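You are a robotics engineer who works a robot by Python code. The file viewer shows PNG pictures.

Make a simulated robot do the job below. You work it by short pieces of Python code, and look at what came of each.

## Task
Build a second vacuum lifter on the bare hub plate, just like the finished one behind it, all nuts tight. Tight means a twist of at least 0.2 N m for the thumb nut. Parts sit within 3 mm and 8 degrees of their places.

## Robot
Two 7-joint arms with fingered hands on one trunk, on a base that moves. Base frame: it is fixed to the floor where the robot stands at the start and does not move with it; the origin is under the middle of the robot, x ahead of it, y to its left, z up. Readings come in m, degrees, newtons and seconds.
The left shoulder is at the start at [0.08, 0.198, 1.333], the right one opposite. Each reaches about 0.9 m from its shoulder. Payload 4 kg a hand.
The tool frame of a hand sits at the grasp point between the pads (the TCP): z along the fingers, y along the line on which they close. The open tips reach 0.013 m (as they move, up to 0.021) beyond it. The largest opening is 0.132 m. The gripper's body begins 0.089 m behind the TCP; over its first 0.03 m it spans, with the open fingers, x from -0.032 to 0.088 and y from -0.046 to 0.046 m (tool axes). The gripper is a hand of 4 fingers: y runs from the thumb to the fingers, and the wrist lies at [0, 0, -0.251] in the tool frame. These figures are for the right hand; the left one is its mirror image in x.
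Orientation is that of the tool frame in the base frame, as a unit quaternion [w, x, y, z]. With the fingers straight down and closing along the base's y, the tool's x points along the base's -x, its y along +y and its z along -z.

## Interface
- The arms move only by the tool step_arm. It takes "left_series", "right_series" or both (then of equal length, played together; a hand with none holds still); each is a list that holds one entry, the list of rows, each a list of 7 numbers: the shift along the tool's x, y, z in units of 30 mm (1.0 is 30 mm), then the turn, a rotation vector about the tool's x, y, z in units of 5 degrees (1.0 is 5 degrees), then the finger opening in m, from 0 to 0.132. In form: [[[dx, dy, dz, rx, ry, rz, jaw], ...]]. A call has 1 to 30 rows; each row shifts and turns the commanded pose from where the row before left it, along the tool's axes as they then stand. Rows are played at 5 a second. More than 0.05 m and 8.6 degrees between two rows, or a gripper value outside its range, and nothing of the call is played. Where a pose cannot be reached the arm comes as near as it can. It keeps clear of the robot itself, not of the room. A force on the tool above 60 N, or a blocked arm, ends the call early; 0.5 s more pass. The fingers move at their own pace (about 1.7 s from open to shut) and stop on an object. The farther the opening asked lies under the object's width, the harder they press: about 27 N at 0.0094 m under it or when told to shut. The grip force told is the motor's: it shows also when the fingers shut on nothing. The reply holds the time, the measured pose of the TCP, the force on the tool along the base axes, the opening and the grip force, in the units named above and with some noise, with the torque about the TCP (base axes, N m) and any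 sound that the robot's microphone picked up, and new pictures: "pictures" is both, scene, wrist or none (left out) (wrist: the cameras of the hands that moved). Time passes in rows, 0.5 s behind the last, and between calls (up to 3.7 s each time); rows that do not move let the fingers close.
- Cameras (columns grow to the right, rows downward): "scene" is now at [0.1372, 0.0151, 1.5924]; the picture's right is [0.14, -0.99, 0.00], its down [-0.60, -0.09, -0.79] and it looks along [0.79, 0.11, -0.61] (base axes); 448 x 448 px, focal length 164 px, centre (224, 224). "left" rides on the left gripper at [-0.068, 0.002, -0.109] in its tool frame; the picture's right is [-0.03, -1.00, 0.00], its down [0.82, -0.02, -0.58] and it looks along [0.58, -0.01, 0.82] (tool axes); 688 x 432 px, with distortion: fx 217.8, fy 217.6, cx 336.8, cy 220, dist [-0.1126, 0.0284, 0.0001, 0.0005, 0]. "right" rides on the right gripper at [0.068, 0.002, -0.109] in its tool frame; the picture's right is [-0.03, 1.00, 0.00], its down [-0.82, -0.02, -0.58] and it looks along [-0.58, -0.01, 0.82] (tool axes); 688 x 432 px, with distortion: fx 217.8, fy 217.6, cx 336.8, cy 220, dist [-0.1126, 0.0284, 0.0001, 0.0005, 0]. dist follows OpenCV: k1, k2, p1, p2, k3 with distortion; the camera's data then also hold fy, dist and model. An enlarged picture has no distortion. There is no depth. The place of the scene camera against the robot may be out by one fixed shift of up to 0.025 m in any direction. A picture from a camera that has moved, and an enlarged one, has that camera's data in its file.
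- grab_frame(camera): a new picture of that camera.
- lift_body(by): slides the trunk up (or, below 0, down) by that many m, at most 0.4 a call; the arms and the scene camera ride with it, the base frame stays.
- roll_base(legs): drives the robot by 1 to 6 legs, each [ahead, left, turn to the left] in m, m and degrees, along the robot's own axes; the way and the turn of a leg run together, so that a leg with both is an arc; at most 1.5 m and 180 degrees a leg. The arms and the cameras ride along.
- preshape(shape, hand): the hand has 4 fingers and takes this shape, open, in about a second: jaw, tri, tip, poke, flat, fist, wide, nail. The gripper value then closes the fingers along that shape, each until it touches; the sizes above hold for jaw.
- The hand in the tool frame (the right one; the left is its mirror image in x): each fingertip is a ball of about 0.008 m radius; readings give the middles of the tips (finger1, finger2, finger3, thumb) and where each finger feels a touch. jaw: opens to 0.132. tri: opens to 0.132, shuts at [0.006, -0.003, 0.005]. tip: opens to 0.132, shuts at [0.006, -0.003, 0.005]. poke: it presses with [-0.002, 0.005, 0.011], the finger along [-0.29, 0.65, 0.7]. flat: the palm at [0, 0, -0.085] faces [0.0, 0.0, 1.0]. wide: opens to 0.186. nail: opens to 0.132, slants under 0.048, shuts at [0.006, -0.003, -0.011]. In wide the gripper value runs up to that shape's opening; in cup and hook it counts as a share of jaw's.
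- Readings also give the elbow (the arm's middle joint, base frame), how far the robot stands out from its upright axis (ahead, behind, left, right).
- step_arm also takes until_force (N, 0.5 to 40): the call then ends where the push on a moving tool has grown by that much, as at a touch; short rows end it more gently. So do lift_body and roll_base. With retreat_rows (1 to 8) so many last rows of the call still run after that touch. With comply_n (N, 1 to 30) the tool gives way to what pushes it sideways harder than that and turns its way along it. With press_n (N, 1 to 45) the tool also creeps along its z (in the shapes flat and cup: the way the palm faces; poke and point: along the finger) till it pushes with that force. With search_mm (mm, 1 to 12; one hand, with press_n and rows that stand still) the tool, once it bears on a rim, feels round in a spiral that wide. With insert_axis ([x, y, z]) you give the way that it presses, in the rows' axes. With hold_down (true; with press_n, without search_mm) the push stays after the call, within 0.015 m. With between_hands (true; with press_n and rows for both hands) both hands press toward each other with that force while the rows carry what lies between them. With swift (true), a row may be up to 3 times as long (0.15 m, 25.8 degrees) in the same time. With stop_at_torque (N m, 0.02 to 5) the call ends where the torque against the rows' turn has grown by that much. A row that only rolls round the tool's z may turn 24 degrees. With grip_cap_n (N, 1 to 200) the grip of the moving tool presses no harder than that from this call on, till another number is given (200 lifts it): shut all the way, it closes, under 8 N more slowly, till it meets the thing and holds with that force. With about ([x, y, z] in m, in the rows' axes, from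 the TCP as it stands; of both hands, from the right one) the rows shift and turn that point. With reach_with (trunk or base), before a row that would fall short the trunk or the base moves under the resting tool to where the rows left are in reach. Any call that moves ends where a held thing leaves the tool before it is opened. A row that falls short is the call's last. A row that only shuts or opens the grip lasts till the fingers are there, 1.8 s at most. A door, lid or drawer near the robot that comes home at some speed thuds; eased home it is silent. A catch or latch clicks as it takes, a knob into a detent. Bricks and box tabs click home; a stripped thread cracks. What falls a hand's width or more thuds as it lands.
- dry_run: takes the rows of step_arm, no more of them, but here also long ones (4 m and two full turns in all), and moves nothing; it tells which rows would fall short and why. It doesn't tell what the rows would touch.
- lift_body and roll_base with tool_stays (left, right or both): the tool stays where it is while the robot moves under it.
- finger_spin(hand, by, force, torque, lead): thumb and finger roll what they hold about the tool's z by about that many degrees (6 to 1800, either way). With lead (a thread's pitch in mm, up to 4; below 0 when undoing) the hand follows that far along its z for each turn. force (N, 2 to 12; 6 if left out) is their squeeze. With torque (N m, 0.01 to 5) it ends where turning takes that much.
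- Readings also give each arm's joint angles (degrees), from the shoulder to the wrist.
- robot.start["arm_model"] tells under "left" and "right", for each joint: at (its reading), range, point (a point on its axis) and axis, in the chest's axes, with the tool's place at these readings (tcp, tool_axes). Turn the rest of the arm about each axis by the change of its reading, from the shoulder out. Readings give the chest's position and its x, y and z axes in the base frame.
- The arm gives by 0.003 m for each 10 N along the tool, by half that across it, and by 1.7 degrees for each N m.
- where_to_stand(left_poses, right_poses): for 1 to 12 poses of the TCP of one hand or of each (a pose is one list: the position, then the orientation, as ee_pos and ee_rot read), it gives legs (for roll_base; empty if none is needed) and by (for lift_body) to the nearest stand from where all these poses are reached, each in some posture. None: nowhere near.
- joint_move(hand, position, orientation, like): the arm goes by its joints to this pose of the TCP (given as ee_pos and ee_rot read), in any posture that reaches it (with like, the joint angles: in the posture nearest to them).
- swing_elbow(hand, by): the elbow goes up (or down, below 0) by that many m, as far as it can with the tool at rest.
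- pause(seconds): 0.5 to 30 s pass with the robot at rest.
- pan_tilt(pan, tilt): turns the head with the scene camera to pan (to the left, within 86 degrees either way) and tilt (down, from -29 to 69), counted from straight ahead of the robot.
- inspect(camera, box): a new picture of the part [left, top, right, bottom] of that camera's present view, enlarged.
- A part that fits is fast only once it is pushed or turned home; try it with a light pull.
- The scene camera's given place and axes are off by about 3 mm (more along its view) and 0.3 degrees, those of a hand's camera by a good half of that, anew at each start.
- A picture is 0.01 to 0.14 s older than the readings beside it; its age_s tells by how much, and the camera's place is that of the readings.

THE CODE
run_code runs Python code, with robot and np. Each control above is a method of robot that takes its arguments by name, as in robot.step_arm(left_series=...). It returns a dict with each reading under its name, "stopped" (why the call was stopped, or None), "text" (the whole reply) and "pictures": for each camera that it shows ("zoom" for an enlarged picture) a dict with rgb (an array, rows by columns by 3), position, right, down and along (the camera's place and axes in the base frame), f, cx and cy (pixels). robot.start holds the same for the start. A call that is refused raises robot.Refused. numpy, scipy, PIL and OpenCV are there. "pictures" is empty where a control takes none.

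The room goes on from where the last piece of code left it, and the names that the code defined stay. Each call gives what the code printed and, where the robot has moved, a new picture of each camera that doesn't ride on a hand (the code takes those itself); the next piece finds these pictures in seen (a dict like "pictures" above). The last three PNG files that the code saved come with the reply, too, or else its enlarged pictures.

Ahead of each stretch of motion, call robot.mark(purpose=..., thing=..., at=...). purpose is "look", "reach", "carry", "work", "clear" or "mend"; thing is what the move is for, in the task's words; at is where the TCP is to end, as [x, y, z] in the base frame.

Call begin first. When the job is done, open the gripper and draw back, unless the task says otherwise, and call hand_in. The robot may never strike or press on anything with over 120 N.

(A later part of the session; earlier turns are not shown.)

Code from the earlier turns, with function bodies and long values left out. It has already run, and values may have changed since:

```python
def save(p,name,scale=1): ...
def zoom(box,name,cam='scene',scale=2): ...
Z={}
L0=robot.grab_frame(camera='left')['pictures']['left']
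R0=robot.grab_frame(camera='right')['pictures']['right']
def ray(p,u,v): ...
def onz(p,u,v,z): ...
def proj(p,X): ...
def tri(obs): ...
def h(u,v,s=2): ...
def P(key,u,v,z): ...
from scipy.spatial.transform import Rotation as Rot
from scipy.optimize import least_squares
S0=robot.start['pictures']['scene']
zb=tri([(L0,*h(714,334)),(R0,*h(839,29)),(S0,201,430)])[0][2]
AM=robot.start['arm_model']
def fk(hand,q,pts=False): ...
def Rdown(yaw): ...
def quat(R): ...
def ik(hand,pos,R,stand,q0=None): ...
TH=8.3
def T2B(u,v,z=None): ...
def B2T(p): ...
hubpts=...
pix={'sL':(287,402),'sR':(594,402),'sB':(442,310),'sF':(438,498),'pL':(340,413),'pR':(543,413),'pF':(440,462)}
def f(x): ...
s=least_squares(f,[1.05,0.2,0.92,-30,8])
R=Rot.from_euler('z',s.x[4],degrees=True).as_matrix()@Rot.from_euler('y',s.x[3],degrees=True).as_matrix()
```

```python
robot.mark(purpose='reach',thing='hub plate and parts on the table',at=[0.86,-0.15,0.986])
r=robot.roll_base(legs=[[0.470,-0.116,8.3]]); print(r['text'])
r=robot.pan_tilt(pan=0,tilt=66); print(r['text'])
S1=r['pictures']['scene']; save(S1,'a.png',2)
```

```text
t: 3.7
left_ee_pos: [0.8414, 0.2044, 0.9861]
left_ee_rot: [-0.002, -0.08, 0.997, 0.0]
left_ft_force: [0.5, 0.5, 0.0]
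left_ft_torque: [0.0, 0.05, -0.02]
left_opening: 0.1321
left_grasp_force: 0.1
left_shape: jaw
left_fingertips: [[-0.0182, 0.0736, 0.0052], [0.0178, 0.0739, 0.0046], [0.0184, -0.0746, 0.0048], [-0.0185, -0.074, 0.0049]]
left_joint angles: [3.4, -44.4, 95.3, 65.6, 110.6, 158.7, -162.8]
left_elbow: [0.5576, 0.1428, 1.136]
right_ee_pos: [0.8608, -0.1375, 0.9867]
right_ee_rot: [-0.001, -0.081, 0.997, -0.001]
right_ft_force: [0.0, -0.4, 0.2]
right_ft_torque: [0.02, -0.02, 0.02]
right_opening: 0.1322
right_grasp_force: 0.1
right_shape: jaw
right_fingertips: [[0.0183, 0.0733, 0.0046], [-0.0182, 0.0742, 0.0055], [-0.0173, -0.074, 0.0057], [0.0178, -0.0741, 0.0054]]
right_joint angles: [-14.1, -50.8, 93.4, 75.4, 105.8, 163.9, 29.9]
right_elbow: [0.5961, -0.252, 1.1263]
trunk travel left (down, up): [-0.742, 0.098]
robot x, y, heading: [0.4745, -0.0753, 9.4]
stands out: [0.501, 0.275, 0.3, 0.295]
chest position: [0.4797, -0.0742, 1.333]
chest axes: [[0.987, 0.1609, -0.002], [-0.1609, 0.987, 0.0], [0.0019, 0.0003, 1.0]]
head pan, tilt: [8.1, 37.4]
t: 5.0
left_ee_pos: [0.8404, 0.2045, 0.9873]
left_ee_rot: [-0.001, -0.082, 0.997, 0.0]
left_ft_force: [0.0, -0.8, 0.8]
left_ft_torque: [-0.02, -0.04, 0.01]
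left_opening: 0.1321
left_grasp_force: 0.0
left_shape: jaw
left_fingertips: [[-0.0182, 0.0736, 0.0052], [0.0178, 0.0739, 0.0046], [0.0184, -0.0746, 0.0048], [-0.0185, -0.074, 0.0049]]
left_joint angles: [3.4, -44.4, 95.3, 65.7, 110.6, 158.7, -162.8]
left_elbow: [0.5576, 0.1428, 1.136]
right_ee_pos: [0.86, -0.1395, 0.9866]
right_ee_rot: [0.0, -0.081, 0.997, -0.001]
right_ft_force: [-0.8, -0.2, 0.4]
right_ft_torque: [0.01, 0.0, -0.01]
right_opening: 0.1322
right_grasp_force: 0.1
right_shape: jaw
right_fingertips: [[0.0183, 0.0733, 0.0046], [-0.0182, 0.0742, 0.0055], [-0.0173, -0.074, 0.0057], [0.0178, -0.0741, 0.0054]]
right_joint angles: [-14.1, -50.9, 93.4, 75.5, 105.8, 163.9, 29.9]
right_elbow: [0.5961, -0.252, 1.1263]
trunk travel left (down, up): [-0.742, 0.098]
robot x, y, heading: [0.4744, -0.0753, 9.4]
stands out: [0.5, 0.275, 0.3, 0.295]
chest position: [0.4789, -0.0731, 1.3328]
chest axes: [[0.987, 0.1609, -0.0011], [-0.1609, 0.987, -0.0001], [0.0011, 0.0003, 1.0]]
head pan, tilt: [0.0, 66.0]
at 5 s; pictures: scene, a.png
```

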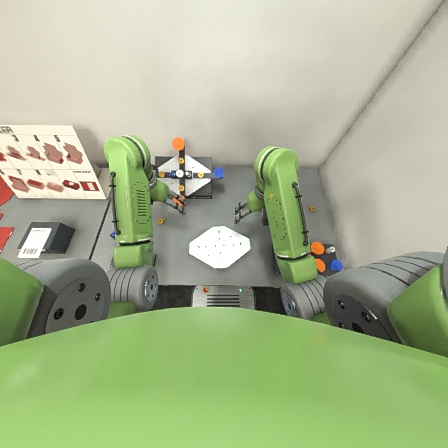

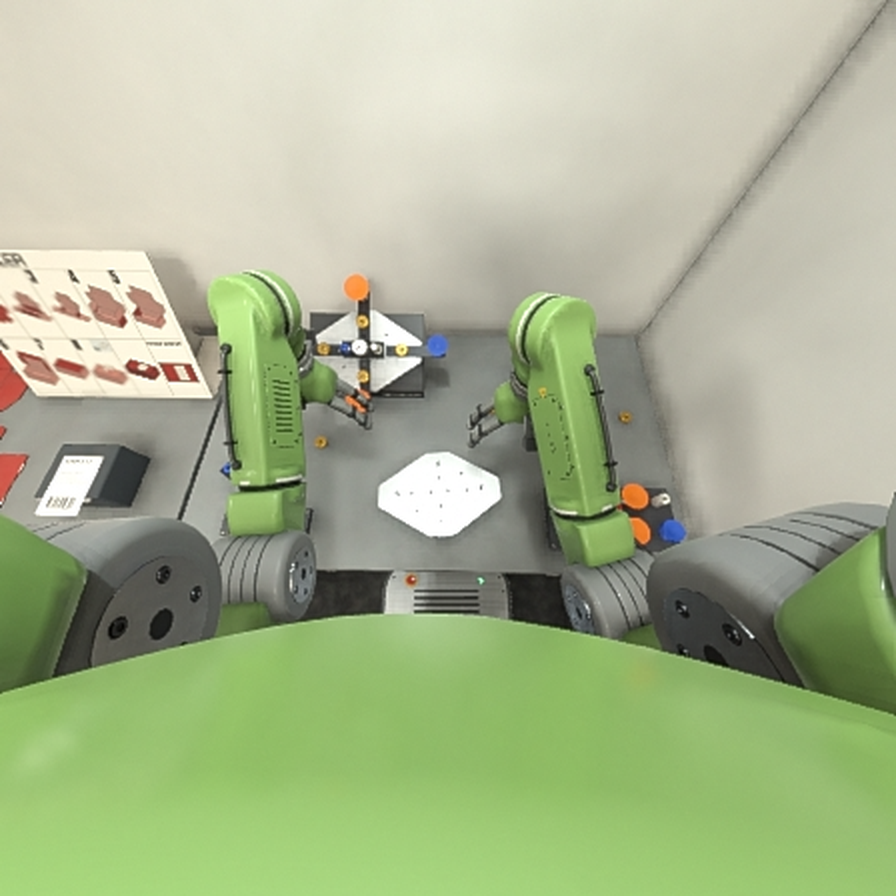

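```python
Z['hub1']=zoom([183,210,258,285],'a.png')
Z['ref1']=zoom([150,132,230,212],'b.png')
for i in range(4):
    r=robot.grab_frame(camera='right'); p=r['pictures']['right']; print(p['position'],p['along'],p['right'])
print(r.keys(), r['text'])
R1=p; save(R1,'c.png',2)
```

```text
[ 0.7931 -0.1478  1.0964] [ 0.5705  0.0778 -0.8176] [-0.1349  0.9908  0.0001]
[ 0.7931 -0.1478  1.0964] [ 0.5705  0.0778 -0.8176] [-0.1349  0.9908  0.0001]
[ 0.7931 -0.1478  1.0964] [ 0.5705  0.0778 -0.8176] [-0.1349  0.9908  0.0001]
[ 0.7931 -0.1478  1.0964] [ 0.5705  0.0778 -0.8176] [-0.1349  0.9908  0.0001]
dict_keys(['stopped', 'text', 'taken', 'pictures']) taken
at 5 s; pictures: a.png, b.png, c.png
```

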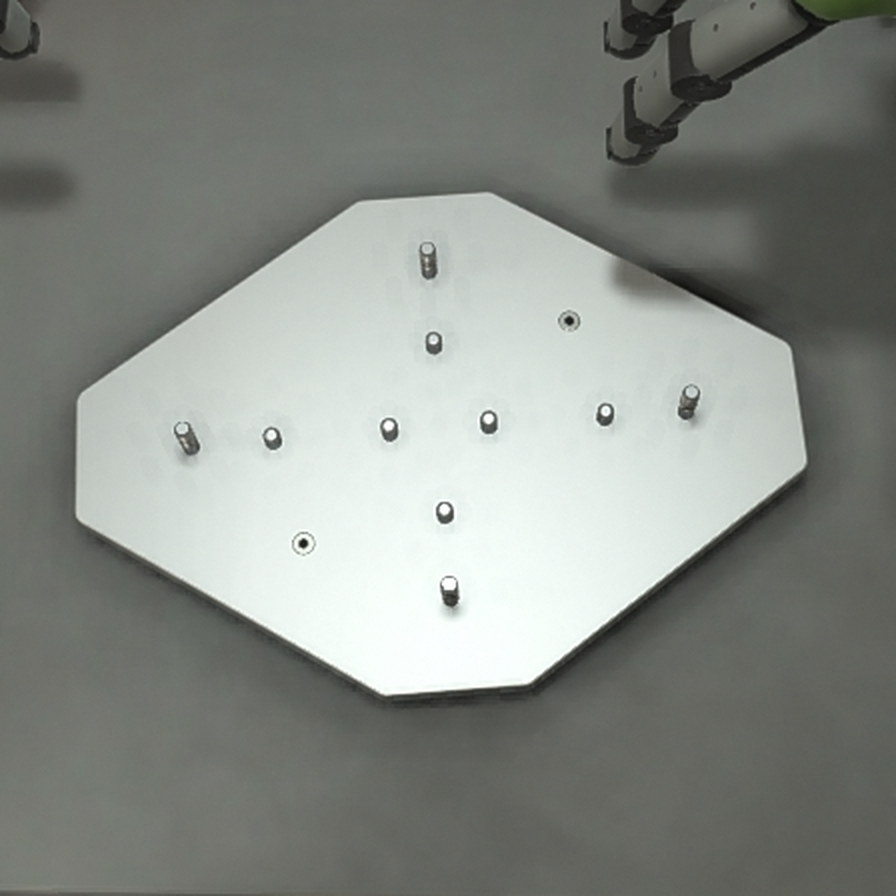

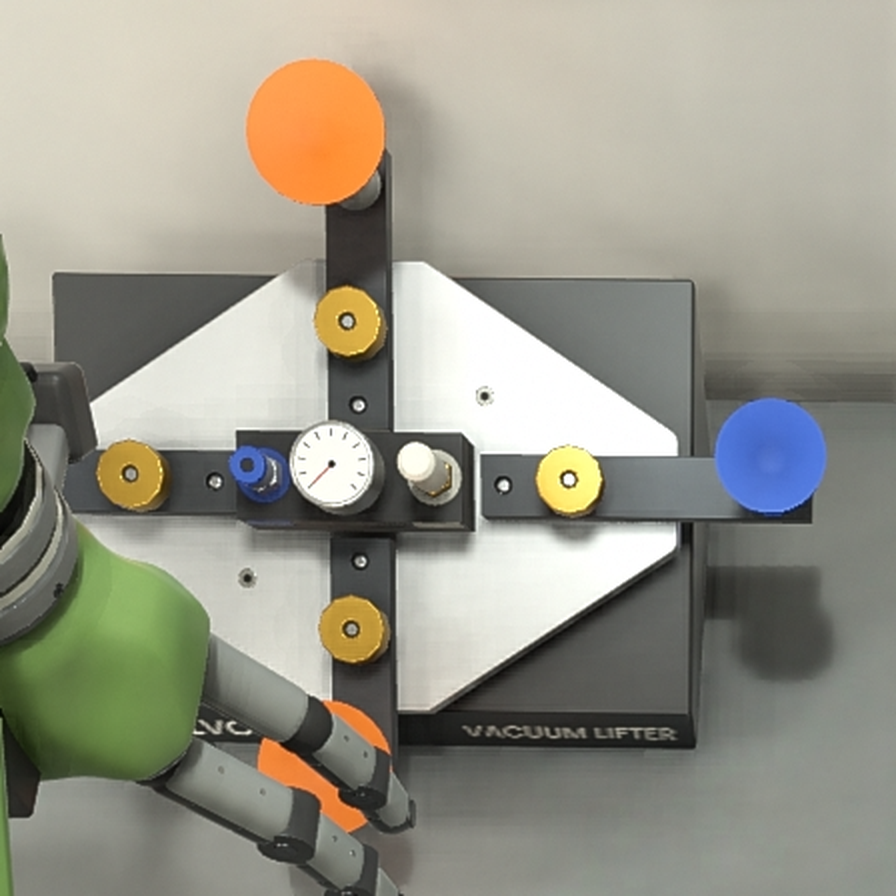

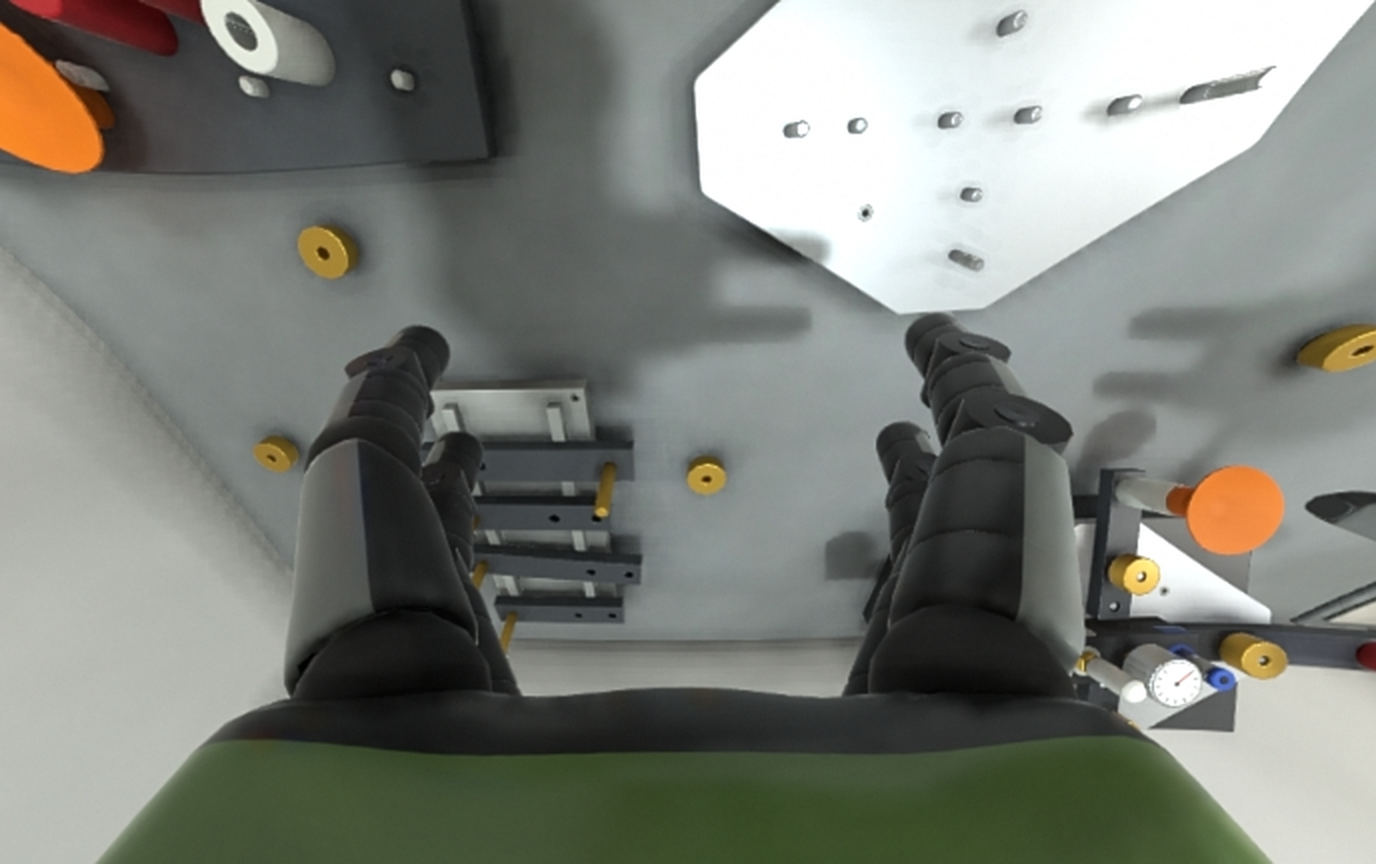

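```python
Z['R1hub']=zoom([370,0,650,165],'a.png','right')
Z['R1rack']=zoom([220,205,370,335],'b.png','right')
Z['R1ref']=zoom([530,220,688,370],'c.png','right')
```

```text
at 5 s; pictures: a.png, b.png, c.png
```

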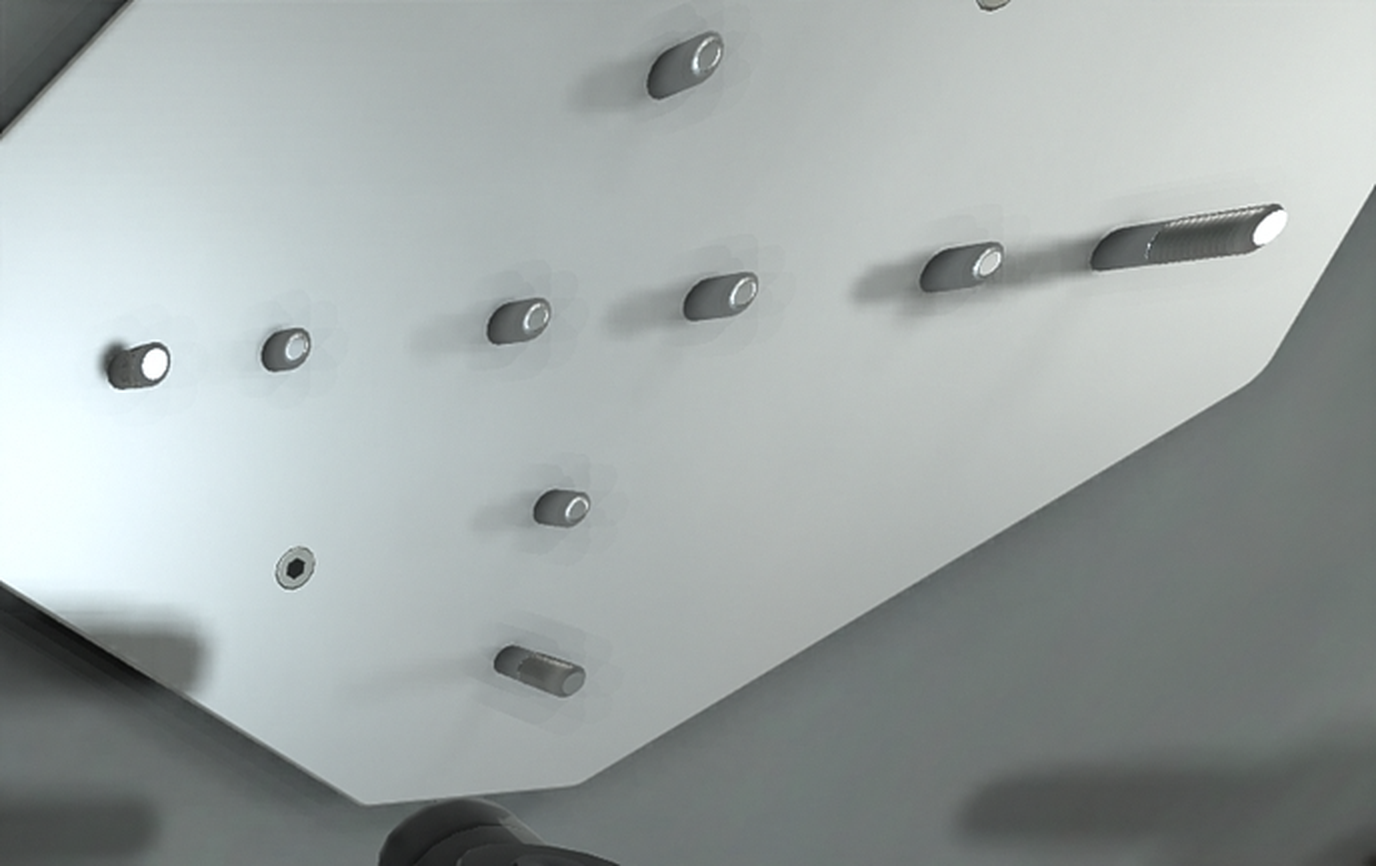

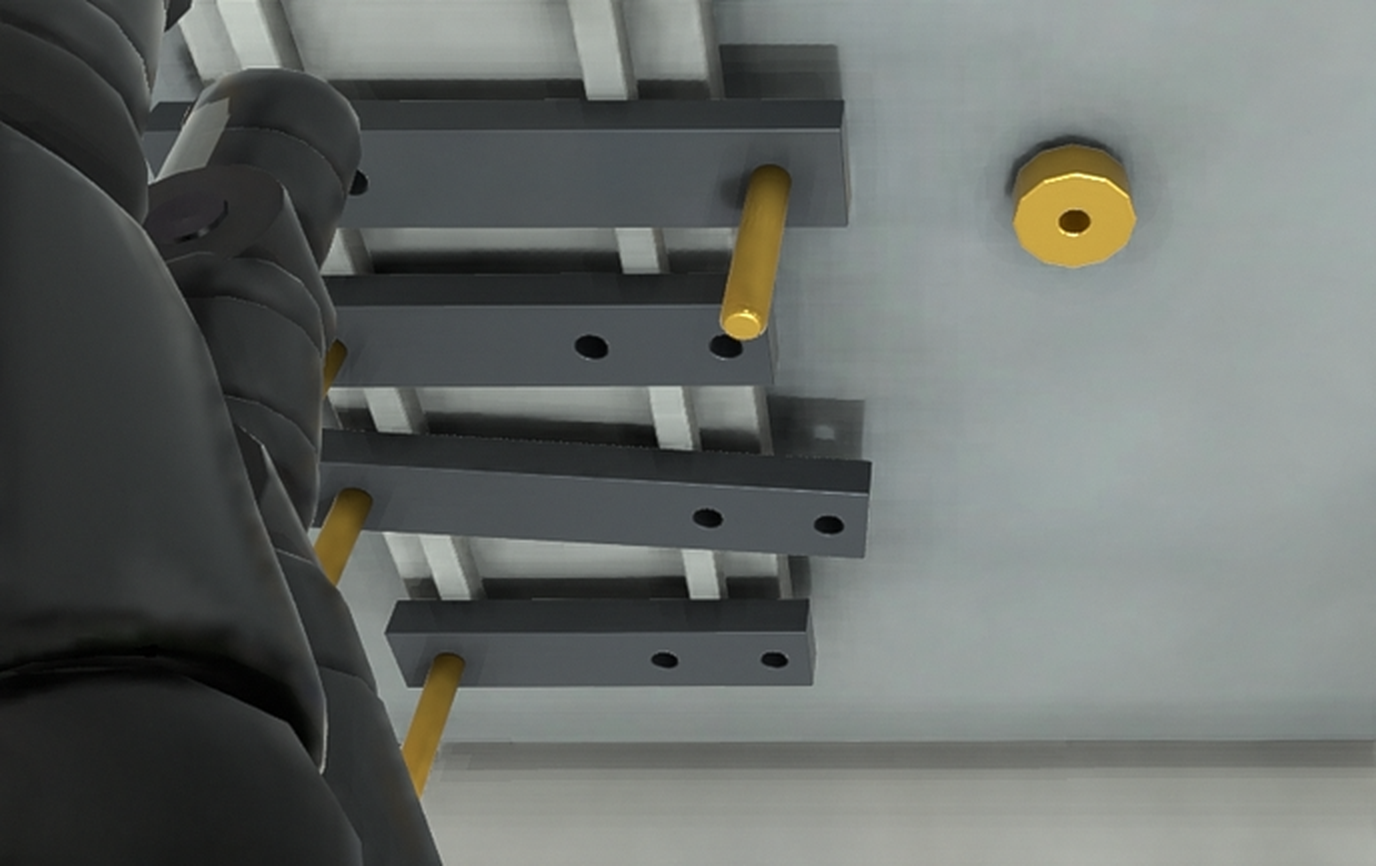

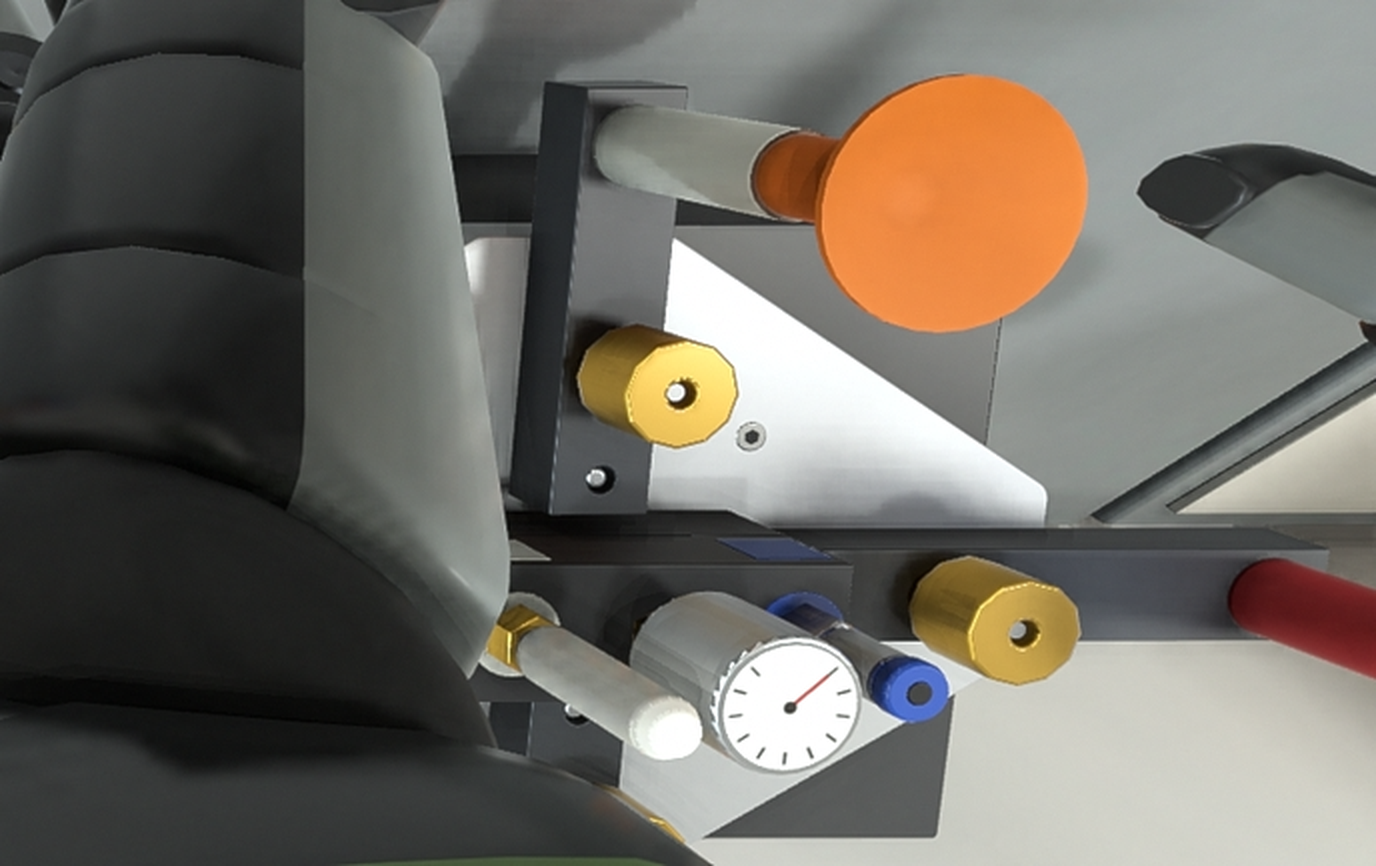

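```python
OBS=[]  # (picture, camera, shot id, point name, u, v)
def add(p,cam,shot,d,s=2):
    for n,(u,v) in d.items(): OBS.append((p,cam,shot,n,*h(u,v,s)))
add(Z['hub'],'scene','S0',dict(scrF=(356,501),scrB=(531,369),sF=(475,502),cL=(411,422),cR=(484,417),pL=(325,429),pR=(568,412),pB=(435,373),pF=(460,471),sL=(264,415),sR=(632,388),sB=(426,312)))
add(Z['r2'],'right','R0',dict(scrF=(1021,412),sF=(760,519),cL=(874,589),cR=(686,611),pL=(1099,555),pR=(470,629),pB=(794,667)))
add(Z['hub1'],'scene','S1',dict(scrF=(303.5,543.5),scrB=(569,321),sL=(182,429),pL=(271.5,434),cL=(389,425.5),cR=(489.5,418),pR=(606,410),sR=(692,392),sB=(427.5,248),pB=(434,338),pF=(444.5,509),sF=(449.5,584)))
add(Z['R1hub'],'right','R1',dict(scrB=(295,568),sR=(154,362),pR=(296,346),cR=(535,316),cL=(743,291),pL=(988,261),sL=(1269,228),pF=(707,52),pB=(575,508),sB=(572,681)))
add(Z['rack'],'scene','S0',dict(a1h1=(253,282),a1h2=(301,282),a2h1=(242,337),a2h2=(292,340),a3h2=(347,401),a4h2=(440,454),a4h1=(492.5,454),a4t=(301,397),n2=(164,448),a4c1=(258,439),a4c2=(263,470)))
add(Z['R1rack'],'right','R1',dict(a1h1=(774,660),a1h2=(664,660),a2h1=(828,525),a2h2=(707,518),a3h2=(591,347),a4t=(743,324),n2=(1074.5,221.5),a4c1=(846,225),a4c2=(841,129)))
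add(Z['rack'],'scene','S0',dict(n4=(734,468),n3=(627,647)))
add(R1,'right','R1',dict(n4=(271,458),n3=(322,254),n1=(1363,349)))
add(Z['man'],'scene','S0',dict(n1=(705,151)))
def corr(p,m,s):
    Rc=np.stack([p['right'],p['down'],p['along']],1); U,_,V=np.linalg.svd(Rc); Rc=U@V
    R2=Rot.from_rotvec(s[3:]).as_matrix()@Rc@Rot.from_rotvec(m[3:6]).as_matrix()
    q=dict(p); q['position']=p['position']+Rc@m[:3]+s[:3]+(m[6:9] if len(m)>6 else 0); q['right'],q['down'],q['along']=R2.T
    return q
SIG={'scene':np.r_[.003,.003,.005,[.005]*3,[.012]*3],'right':np.r_[.0017,.0017,.0025,[.003]*3],'left':np.r_[.0017,.0017,.0025,[.003]*3]}
MNT={c:np.zeros(len(s)) for c,s in SIG.items()}; PT={}; SH={}
def BA(extra=None,verbose=True):
    names=sorted({o[3] for o in OBS}); shots=sorted({o[2] for o in OBS})
    for n in names:
        if n not in PT:
            ob=[(o[0],o[4],o[5]) for o in OBS if o[3]==n]
            PT[n]=tri(ob)[0] if len(ob)>1 else onz(*ob[0],0.87)
    ss=np.r_[[.0006]*3,[.0015]*3]
    def unpack(x):
        i=0;m={}
        for c in SIG: m[c]=x[i:i+len(SIG[c])]*SIG[c]; i+=len(SIG[c])
        s={}
        for k in shots: s[k]=x[i:i+6]*ss; i+=6
        return m,s,{n:x[i+3*j:i+3*j+3]/1000 for j,n in enumerate(names)},i
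    groups={}
    for o in OBS: groups.setdefault(id(o[0]),[]).append(o)
    def f(x):
        m,s,X,i=unpack(x); res=[]
        for g in groups.values():
            q=corr(g[0][0],m[g[0][1]],s[g[0][2]])
            res.append(((proj(q,np.array([X[o[3]] for o in g]))-np.array([o[4:6] for o in g]))/0.6).ravel())
        res.append(x[:i])
        res.append(np.array([(X[n][2]-0.87)/0.1 for n in names]))
        if extra: res.append(np.array(extra(X)))
        return np.concatenate(res)
    x0=np.r_[np.concatenate([MNT[c]/SIG[c] for c in SIG]),np.concatenate([SH.get(k,np.zeros(6))/ss for k in shots]),np.concatenate([PT[n]*1000 for n in names])]
    s=least_squares(f,x0,loss='soft_l1',f_scale=2.5); m,sh,X,i=unpack(s.x); MNT.update(m); SH.update(sh); PT.update(X)
    k=0
    for g in groups.values():
        for o in g:
            e=s.fun[k:k+2]*0.6;k+=2
            if np.abs(e).max()>1.5: print('resid',o[2],o[3],e.round(1))
    if verbose:
        for c in m: print(c,(m[c]*1000).round(1))
    return s
s=BA()
for n in PT: print(n,PT[n])
d=lambda a,b: round(np.linalg.norm(PT[a][:2]-PT[b][:2])*1000,2)
print(d('sL','sR'),d('pL','pR'),d('cL','cR'),d('sF','sB'),d('pF','pB'),d('a1h1','a1h2'),d('a2h1','a2h2'),d('a4h1','a4h2'),d('a4c1','a4c2'),d('a4h1','a4t'))
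```

```text
scene [  0.5   0.7   0.5  -2.   -1.6   0.9  -2.3  -7.7 -17.2]
right [ 0.1  0.1 -0.3  1.1  0.  -0.4]
left [ 0. -0. -0. -0. -0.  0.]
a1h1 [ 1.1153 -0.1546  0.8935]
a1h2 [ 1.1159 -0.1821  0.8956]
a2h1 [ 1.0595 -0.145   0.8935]
a2h2 [ 1.0596 -0.1729  0.8943]
a3h2 [ 1.008  -0.1984  0.8937]
a4c1 [ 0.967  -0.1484  0.8945]
a4c2 [ 0.9487 -0.1513  0.8883]
a4h1 [ 1.0022 -0.2805  0.87  ]
a4h2 [ 0.9982 -0.252   0.87  ]
a4t [ 0.9572 -0.1634  0.9334]
cL [ 0.7543 -0.0004  0.8856]
cR [ 0.7622 -0.0336  0.8855]
n1 [0.8284 0.2607 0.8759]
n2 [ 0.9752 -0.1009  0.8762]
n3 [ 0.8558 -0.3205  0.8758]
n4 [ 1.0004 -0.4049  0.8761]
pB [ 0.7875 -0.01    0.8842]
pF [ 0.729  -0.024   0.8846]
pL [0.745  0.0386 0.8845]
pR [ 0.7715 -0.0723  0.8841]
sB [ 0.8148 -0.0033  0.8979]
sF [ 0.7016 -0.0306  0.8989]
sL [0.7386 0.0663 0.8982]
sR [ 0.7781 -0.0997  0.8983]
scrB [ 0.8046 -0.0553  0.8758]
scrF [0.7122 0.0211 0.8759]
170.7 114.01 34.08 116.47 60.19 27.54 27.89 28.81 18.52 125.43
at 5 s; pictures: none, as the robot has not moved
```

```python
def CP(p,cam,shot=None): return corr(p,MNT[cam],SH.get(shot,np.zeros(6)))
q=CP(Z['R1rack'],'right','R1'); qs=CP(Z['rack'],'scene','S0')
zt=0.8938
def vert(q,top,uv):  # height of the point under 'top' seen at uv
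    o,d=ray(q,*uv); t=((top[:2]-o[:2])@d[:2])/(d[:2]@d[:2]); return o+d*t
for n,tp,bt in [('a4',(841,129),(843,100)),('a2',(868,492),(870,462)),('a1',(806,631),(808,601))]:
    T=onz(q,*h(*tp),zt); print(n,T,vert(q,T,h(*bt)))
print('a4 width',np.linalg.norm(onz(q,*h(841,129),zt)-onz(q,*h(846,225),zt)),'a2',np.linalg.norm(onz(q,*h(868,492),zt)-onz(q,*h(864,557),zt)))
print('hole dia',np.linalg.norm(onz(q,*h(575,347),zt)-onz(q,*h(608,347),zt)),'pin dia',np.linalg.norm(onz(q,*h(720,320),.933)-onz(q,*h(767,320),.933)))
print('nut dia',np.linalg.norm(onz(q,*h(1014,218),.876)-onz(q,*h(1137,218),.876)),'nut bottom',vert(q,onz(q,*h(1074,174),.876),h(1072,144)))
for n,(u,v) in dict(a1h1=(253,282),a1h2=(301,282),a1p=(396,282),a2h1=(242,337),a2h2=(292,340),a2p=(437,347),a3h2=(347,401),a3p=(450,401),a4p=(290,454),a4h2=(440,454),a4h1=(492.5,454),a4e=(511,454),a4e2=(260,454)).items():
    X=onz(qs,*h(u,v),zt); print(n,X,B2T(X))
q=CP(Z['R1hub'],'right','R1')
print('stud dia',np.linalg.norm(onz(q,*h(150,342),.897)-onz(q,*h(146,386),.897)))
print(robot.dry_run(right_series=[[[0,0,0,0,0,0,0.04]]])['text'])
```

```text
a4 [ 0.9446 -0.1513  0.8938] [ 0.9445 -0.1516  0.8846]
a2 [ 1.0462 -0.1369  0.8938] [ 1.0462 -0.1369  0.8852]
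a1 [ 1.1014 -0.1473  0.8938] [ 1.1014 -0.1476  0.8853]
a4 width 0.02316024754715582 a2 0.023751397700301623
hole dia 0.006870055822662335 pin dia 0.007771498416918224
nut dia 0.02588204410375558 nut bottom [ 0.9628 -0.103   0.8658]
a1h1 [ 1.1146 -0.1544  0.8938] [ 1.0806 -0.3137  0.8938]
a1h2 [ 1.1185 -0.1826  0.8938] [ 1.0804 -0.3422  0.8938]
a1p [ 1.1263 -0.2385  0.8938] [ 1.0801 -0.3986  0.8938]
a2h1 [ 1.0588 -0.1449  0.8938] [ 1.0268 -0.2962  0.8938]
a2h2 [ 1.0599 -0.173   0.8938] [ 1.0238 -0.3242  0.8938]
a2p [ 1.0646 -0.2541  0.8938] [ 1.0168 -0.4051  0.8938]
a3h2 [ 1.0078 -0.1987  0.8938] [ 0.9685 -0.3421  0.8938]
a3p [ 1.0156 -0.2546  0.8938] [ 0.9682 -0.3986  0.8938]
a4p [ 0.958  -0.1644  0.8938] [ 0.9242 -0.301   0.8938]
a4h2 [ 0.969  -0.2432  0.8938] [ 0.9238 -0.3805  0.8938]
a4h1 [ 0.9729 -0.2708  0.8938] [ 0.9236 -0.4084  0.8938]
a4e [ 0.9743 -0.2805  0.8938] [ 0.9236 -0.4182  0.8938]
a4e2 [ 0.9557 -0.1487  0.8938] [ 0.9243 -0.2851  0.8938]
stud dia 0.005828193484725526
every row is in reach
right fingertips at the last pose, as now bent (base frame): [[0.829, -0.069, 0.982], [0.865, -0.063, 0.982], [0.889, -0.209, 0.982], [0.853, -0.215, 0.982]]
at 5 s; pictures: scene
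```

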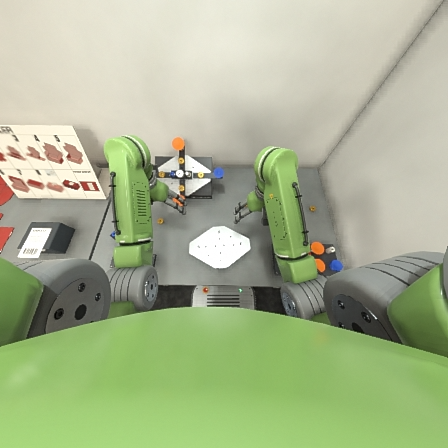

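```python
def q2R(q): return Rot.from_quat([q[1],q[2],q[3],q[0]]).as_matrix()
def yawof(R): return float(np.degrees(np.arctan2(-R[0,1],R[1,1])))
C={'right':[np.array([0.8602,-0.1388,0.9866]),Rdown(9.3)],'left':[np.array([0.8408,0.2044,0.9868]),Rdown(9.3)]}
JAW={'right':0.132,'left':0.132}; LAST={}
def to_rows(hand,poses,jaws):
    p,R=C[hand]; rows=[]
    for (p2,R2),j in zip(poses,jaws):
        rows.append([float(x) for x in np.r_[R.T@(p2-p)/0.03,np.degrees(Rot.from_matrix(R.T@R2).as_rotvec())/5,j]]); p,R=p2,R2
    return rows
def curve(pts,rad=0.03):
    pts=[np.array(p,float) for p in pts]; out=[pts[0]]
    for i in range(1,len(pts)-1):
        a,b,c=pts[i-1],pts[i],pts[i+1]; la,lc=np.linalg.norm(b-a),np.linalg.norm(c-b)
        if la<1e-6 or lc<1e-6: continue
        A=b+(a-b)/la*min(rad,la*(0.5 if i>1 else 0.7)); B=b+(c-b)/lc*min(rad,lc*(0.5 if i<len(pts)-2 else 0.7))
        out+=[(1-t)**2*A+2*t*(1-t)*b+t*t*B for t in np.linspace(0,1,12)]
    out.append(pts[-1]); out=np.array(out); s=np.r_[0,np.cumsum(np.linalg.norm(np.diff(out,axis=0),axis=1))]
    return out,s
def ease(n,k=2):
    w=np.ones(n); k=min(k,n//2)
    for i in range(k): w[i]=w[-1-i]=(i+1)/(k+1)
    return np.cumsum(w)/w.sum()
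def plan(hand,pts,R2=None,dyaw=None,step=0.04,span=(0,1),rad=0.03,nmin=1):
    p,R=C[hand]; out,s=curve([p]+list(pts),rad)
    if R2 is None: R2=R if dyaw is None else Rot.from_euler('z',dyaw,degrees=True).as_matrix()@R
    if dyaw is None: rv=Rot.from_matrix(R2@R.T).as_rotvec(); Rf=lambda t:Rot.from_rotvec(rv*t).as_matrix()@R
    else:
        rest=Rot.from_matrix((Rot.from_euler('z',dyaw,degrees=True).as_matrix()@R).T@R2).as_rotvec()
        Rf=lambda t:Rot.from_euler('z',dyaw*t,degrees=True).as_matrix()@R@Rot.from_rotvec(rest*t).as_matrix()
    for n in range(nmin,90):
        e=ease(n); poses=[(np.array([np.interp(x*s[-1],s,out[:,k]) for k in range(3)]) if s[-1]>0 else p.copy(),Rf(float(np.clip((x-span[0])/(span[1]-span[0]),0,1)))) for x in e]
        rows=np.array(to_rows(hand,poses,[0]*n))
        if np.linalg.norm(rows[:,:3],axis=1).max()*0.03<=step+1e-9 and np.linalg.norm(rows[:,3:6],axis=1).max()*5<=8.4: return poses
def meas(r,hand): return np.array(r[hand+'_ee_pos']),q2R(r[hand+'_ee_rot'])
def report(r,hand):
    p,R=meas(r,hand); c,Rc=C[hand]
    print(f"t={r['t']} {hand} pos {p} d(mm) {((p-c)*1000).round(1)} yaw {yawof(R):.2f} drot {np.degrees(Rot.from_matrix(R@Rc.T).as_rotvec()).round(2)} F {r[hand+'_ft_force']} T {r[hand+'_ft_torque']} open {r[hand+'_opening']} grip {r[hand+'_grasp_force']} stopped {r['stopped']}")
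    skip=('t:','left_ee','right_ee','left_ft_force:','right_ft_force:','left_ft_torque:','right_ft_torque:','left_opening','right_opening','left_grasp','right_grasp','left_shape','right_shape','trunk travel','robot x','stands out','chest axes','head pan','left_elbow','right_elbow',('left_' if hand=='right' else 'right_'))
    for l in r['text'].split('\n'):
        if not l.startswith(skip): print('   ',l)
def play(hand,poses,jaws=None,quiet=False,**kw):
    if jaws is None: jaws=JAW[hand]
    if np.isscalar(jaws): jaws=[jaws]*len(poses)
    for i in range(0,len(poses),30):
        rows=to_rows(hand,poses[i:i+30],jaws[i:i+30])
        r=robot.step_arm(**{hand+'_series':[rows]},**kw)
        k=min(i+30,len(poses))-1; C[hand]=[poses[k][0].copy(),poses[k][1].copy()]; JAW[hand]=jaws[k]; LAST['r']=r
        if r['stopped']: break
    if not quiet: report(r,hand)
    return r
def dry(hand,poses,jaw=None):
    ps=poses if len(poses)<=30 else poses[::2]+[poses[-1]]
    print(robot.dry_run(**{hand+'_series':[to_rows(hand,ps,[JAW[hand] if jaw is None else jaw]*len(ps))]})['text'].split('\n')[0])
def hold(hand,n): return [(C[hand][0].copy(),C[hand][1].copy())]*n
G=T2B(0.9238,-0.351,0.945)
robot.mark(purpose='reach',thing='long arm',at=[G[0],G[1],0.897])
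ps=plan('right',[G+[0,0,0.035],G],Rdown(98.0),dyaw=88.7); print(len(ps)); dry('right',ps)
r=play('right',ps,0.031)
R2=robot.grab_frame(camera='right')['pictures']['right']; save(R2,'a.png',2)
```

```text
13
every row is in reach
t=8.5 right pos [ 0.9647 -0.2142  0.9463] d(mm) [-0.1 -0.2  1.3] yaw 97.87 drot [-0.1   0.24 -0.13] F [0.3, -0.3, 0.1] T [0.0, -0.04, 0.01] open 0.0304 grip 0.1 stopped None
    right_fingertips: [[0.0174, 0.0236, 0.0041], [-0.0184, 0.0222, 0.0049], [-0.0178, -0.0231, 0.0053], [0.0174, -0.0234, 0.0047]]
    right_joint angles: [2.9, -28.6, 86.4, 53.7, 121.9, 145.4, -59.6]
    right joints allow a turn about the tool's z of: [240.0, -120.0]
    chest position: [0.4771, -0.0738, 1.3263]
at 9 s; pictures: scene, a.png
```

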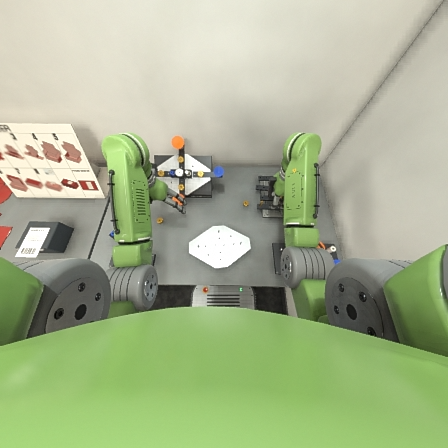

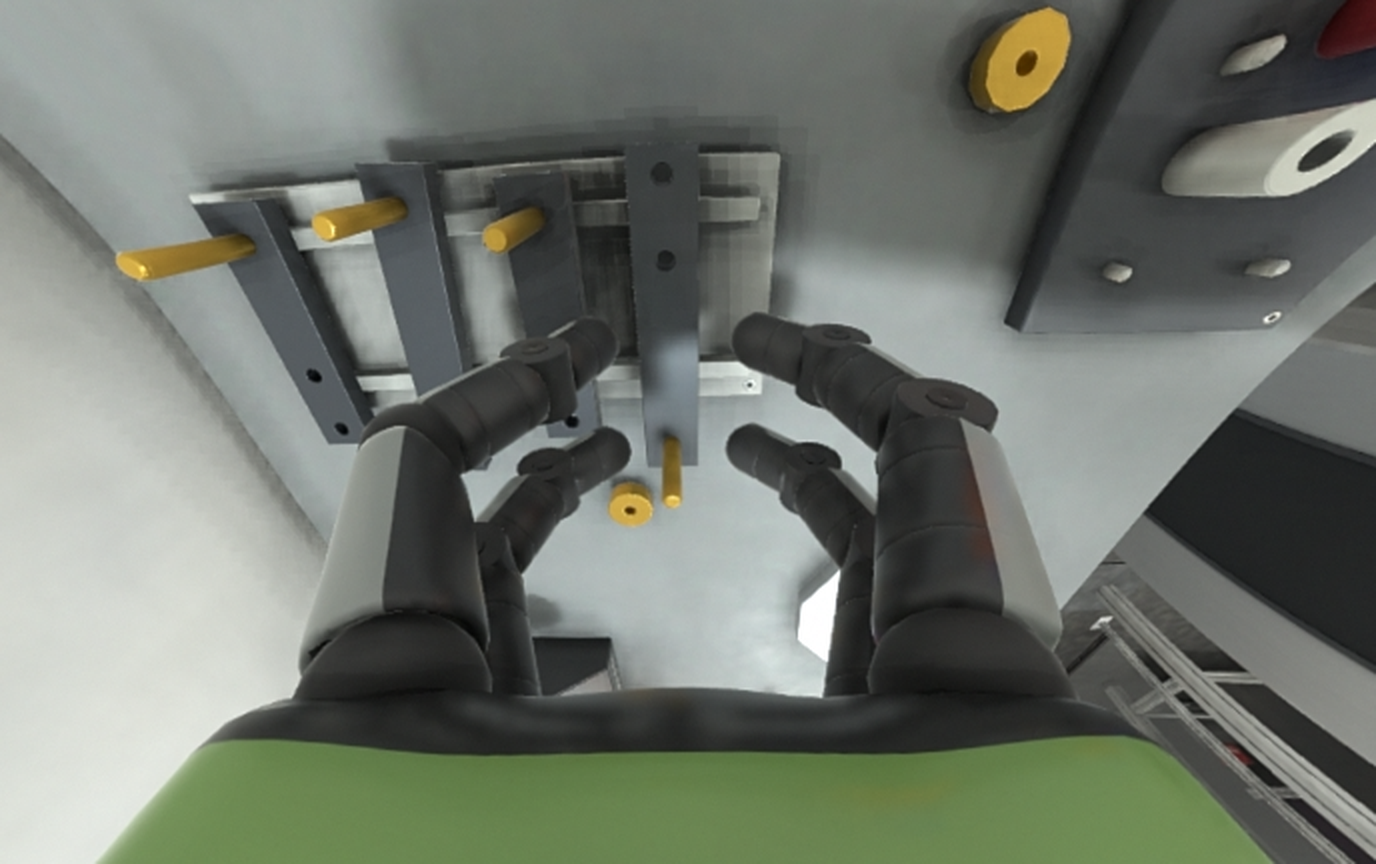

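```python
Z['R2a']=zoom([220,55,420,180],'a.png','right')
Z['R2b']=zoom([230,150,430,275],'b.png','right')
Z['R2c']=zoom([40,70,260,235],'c.png','right')
```

```text
at 9 s; pictures: a.png, b.png, c.png
```

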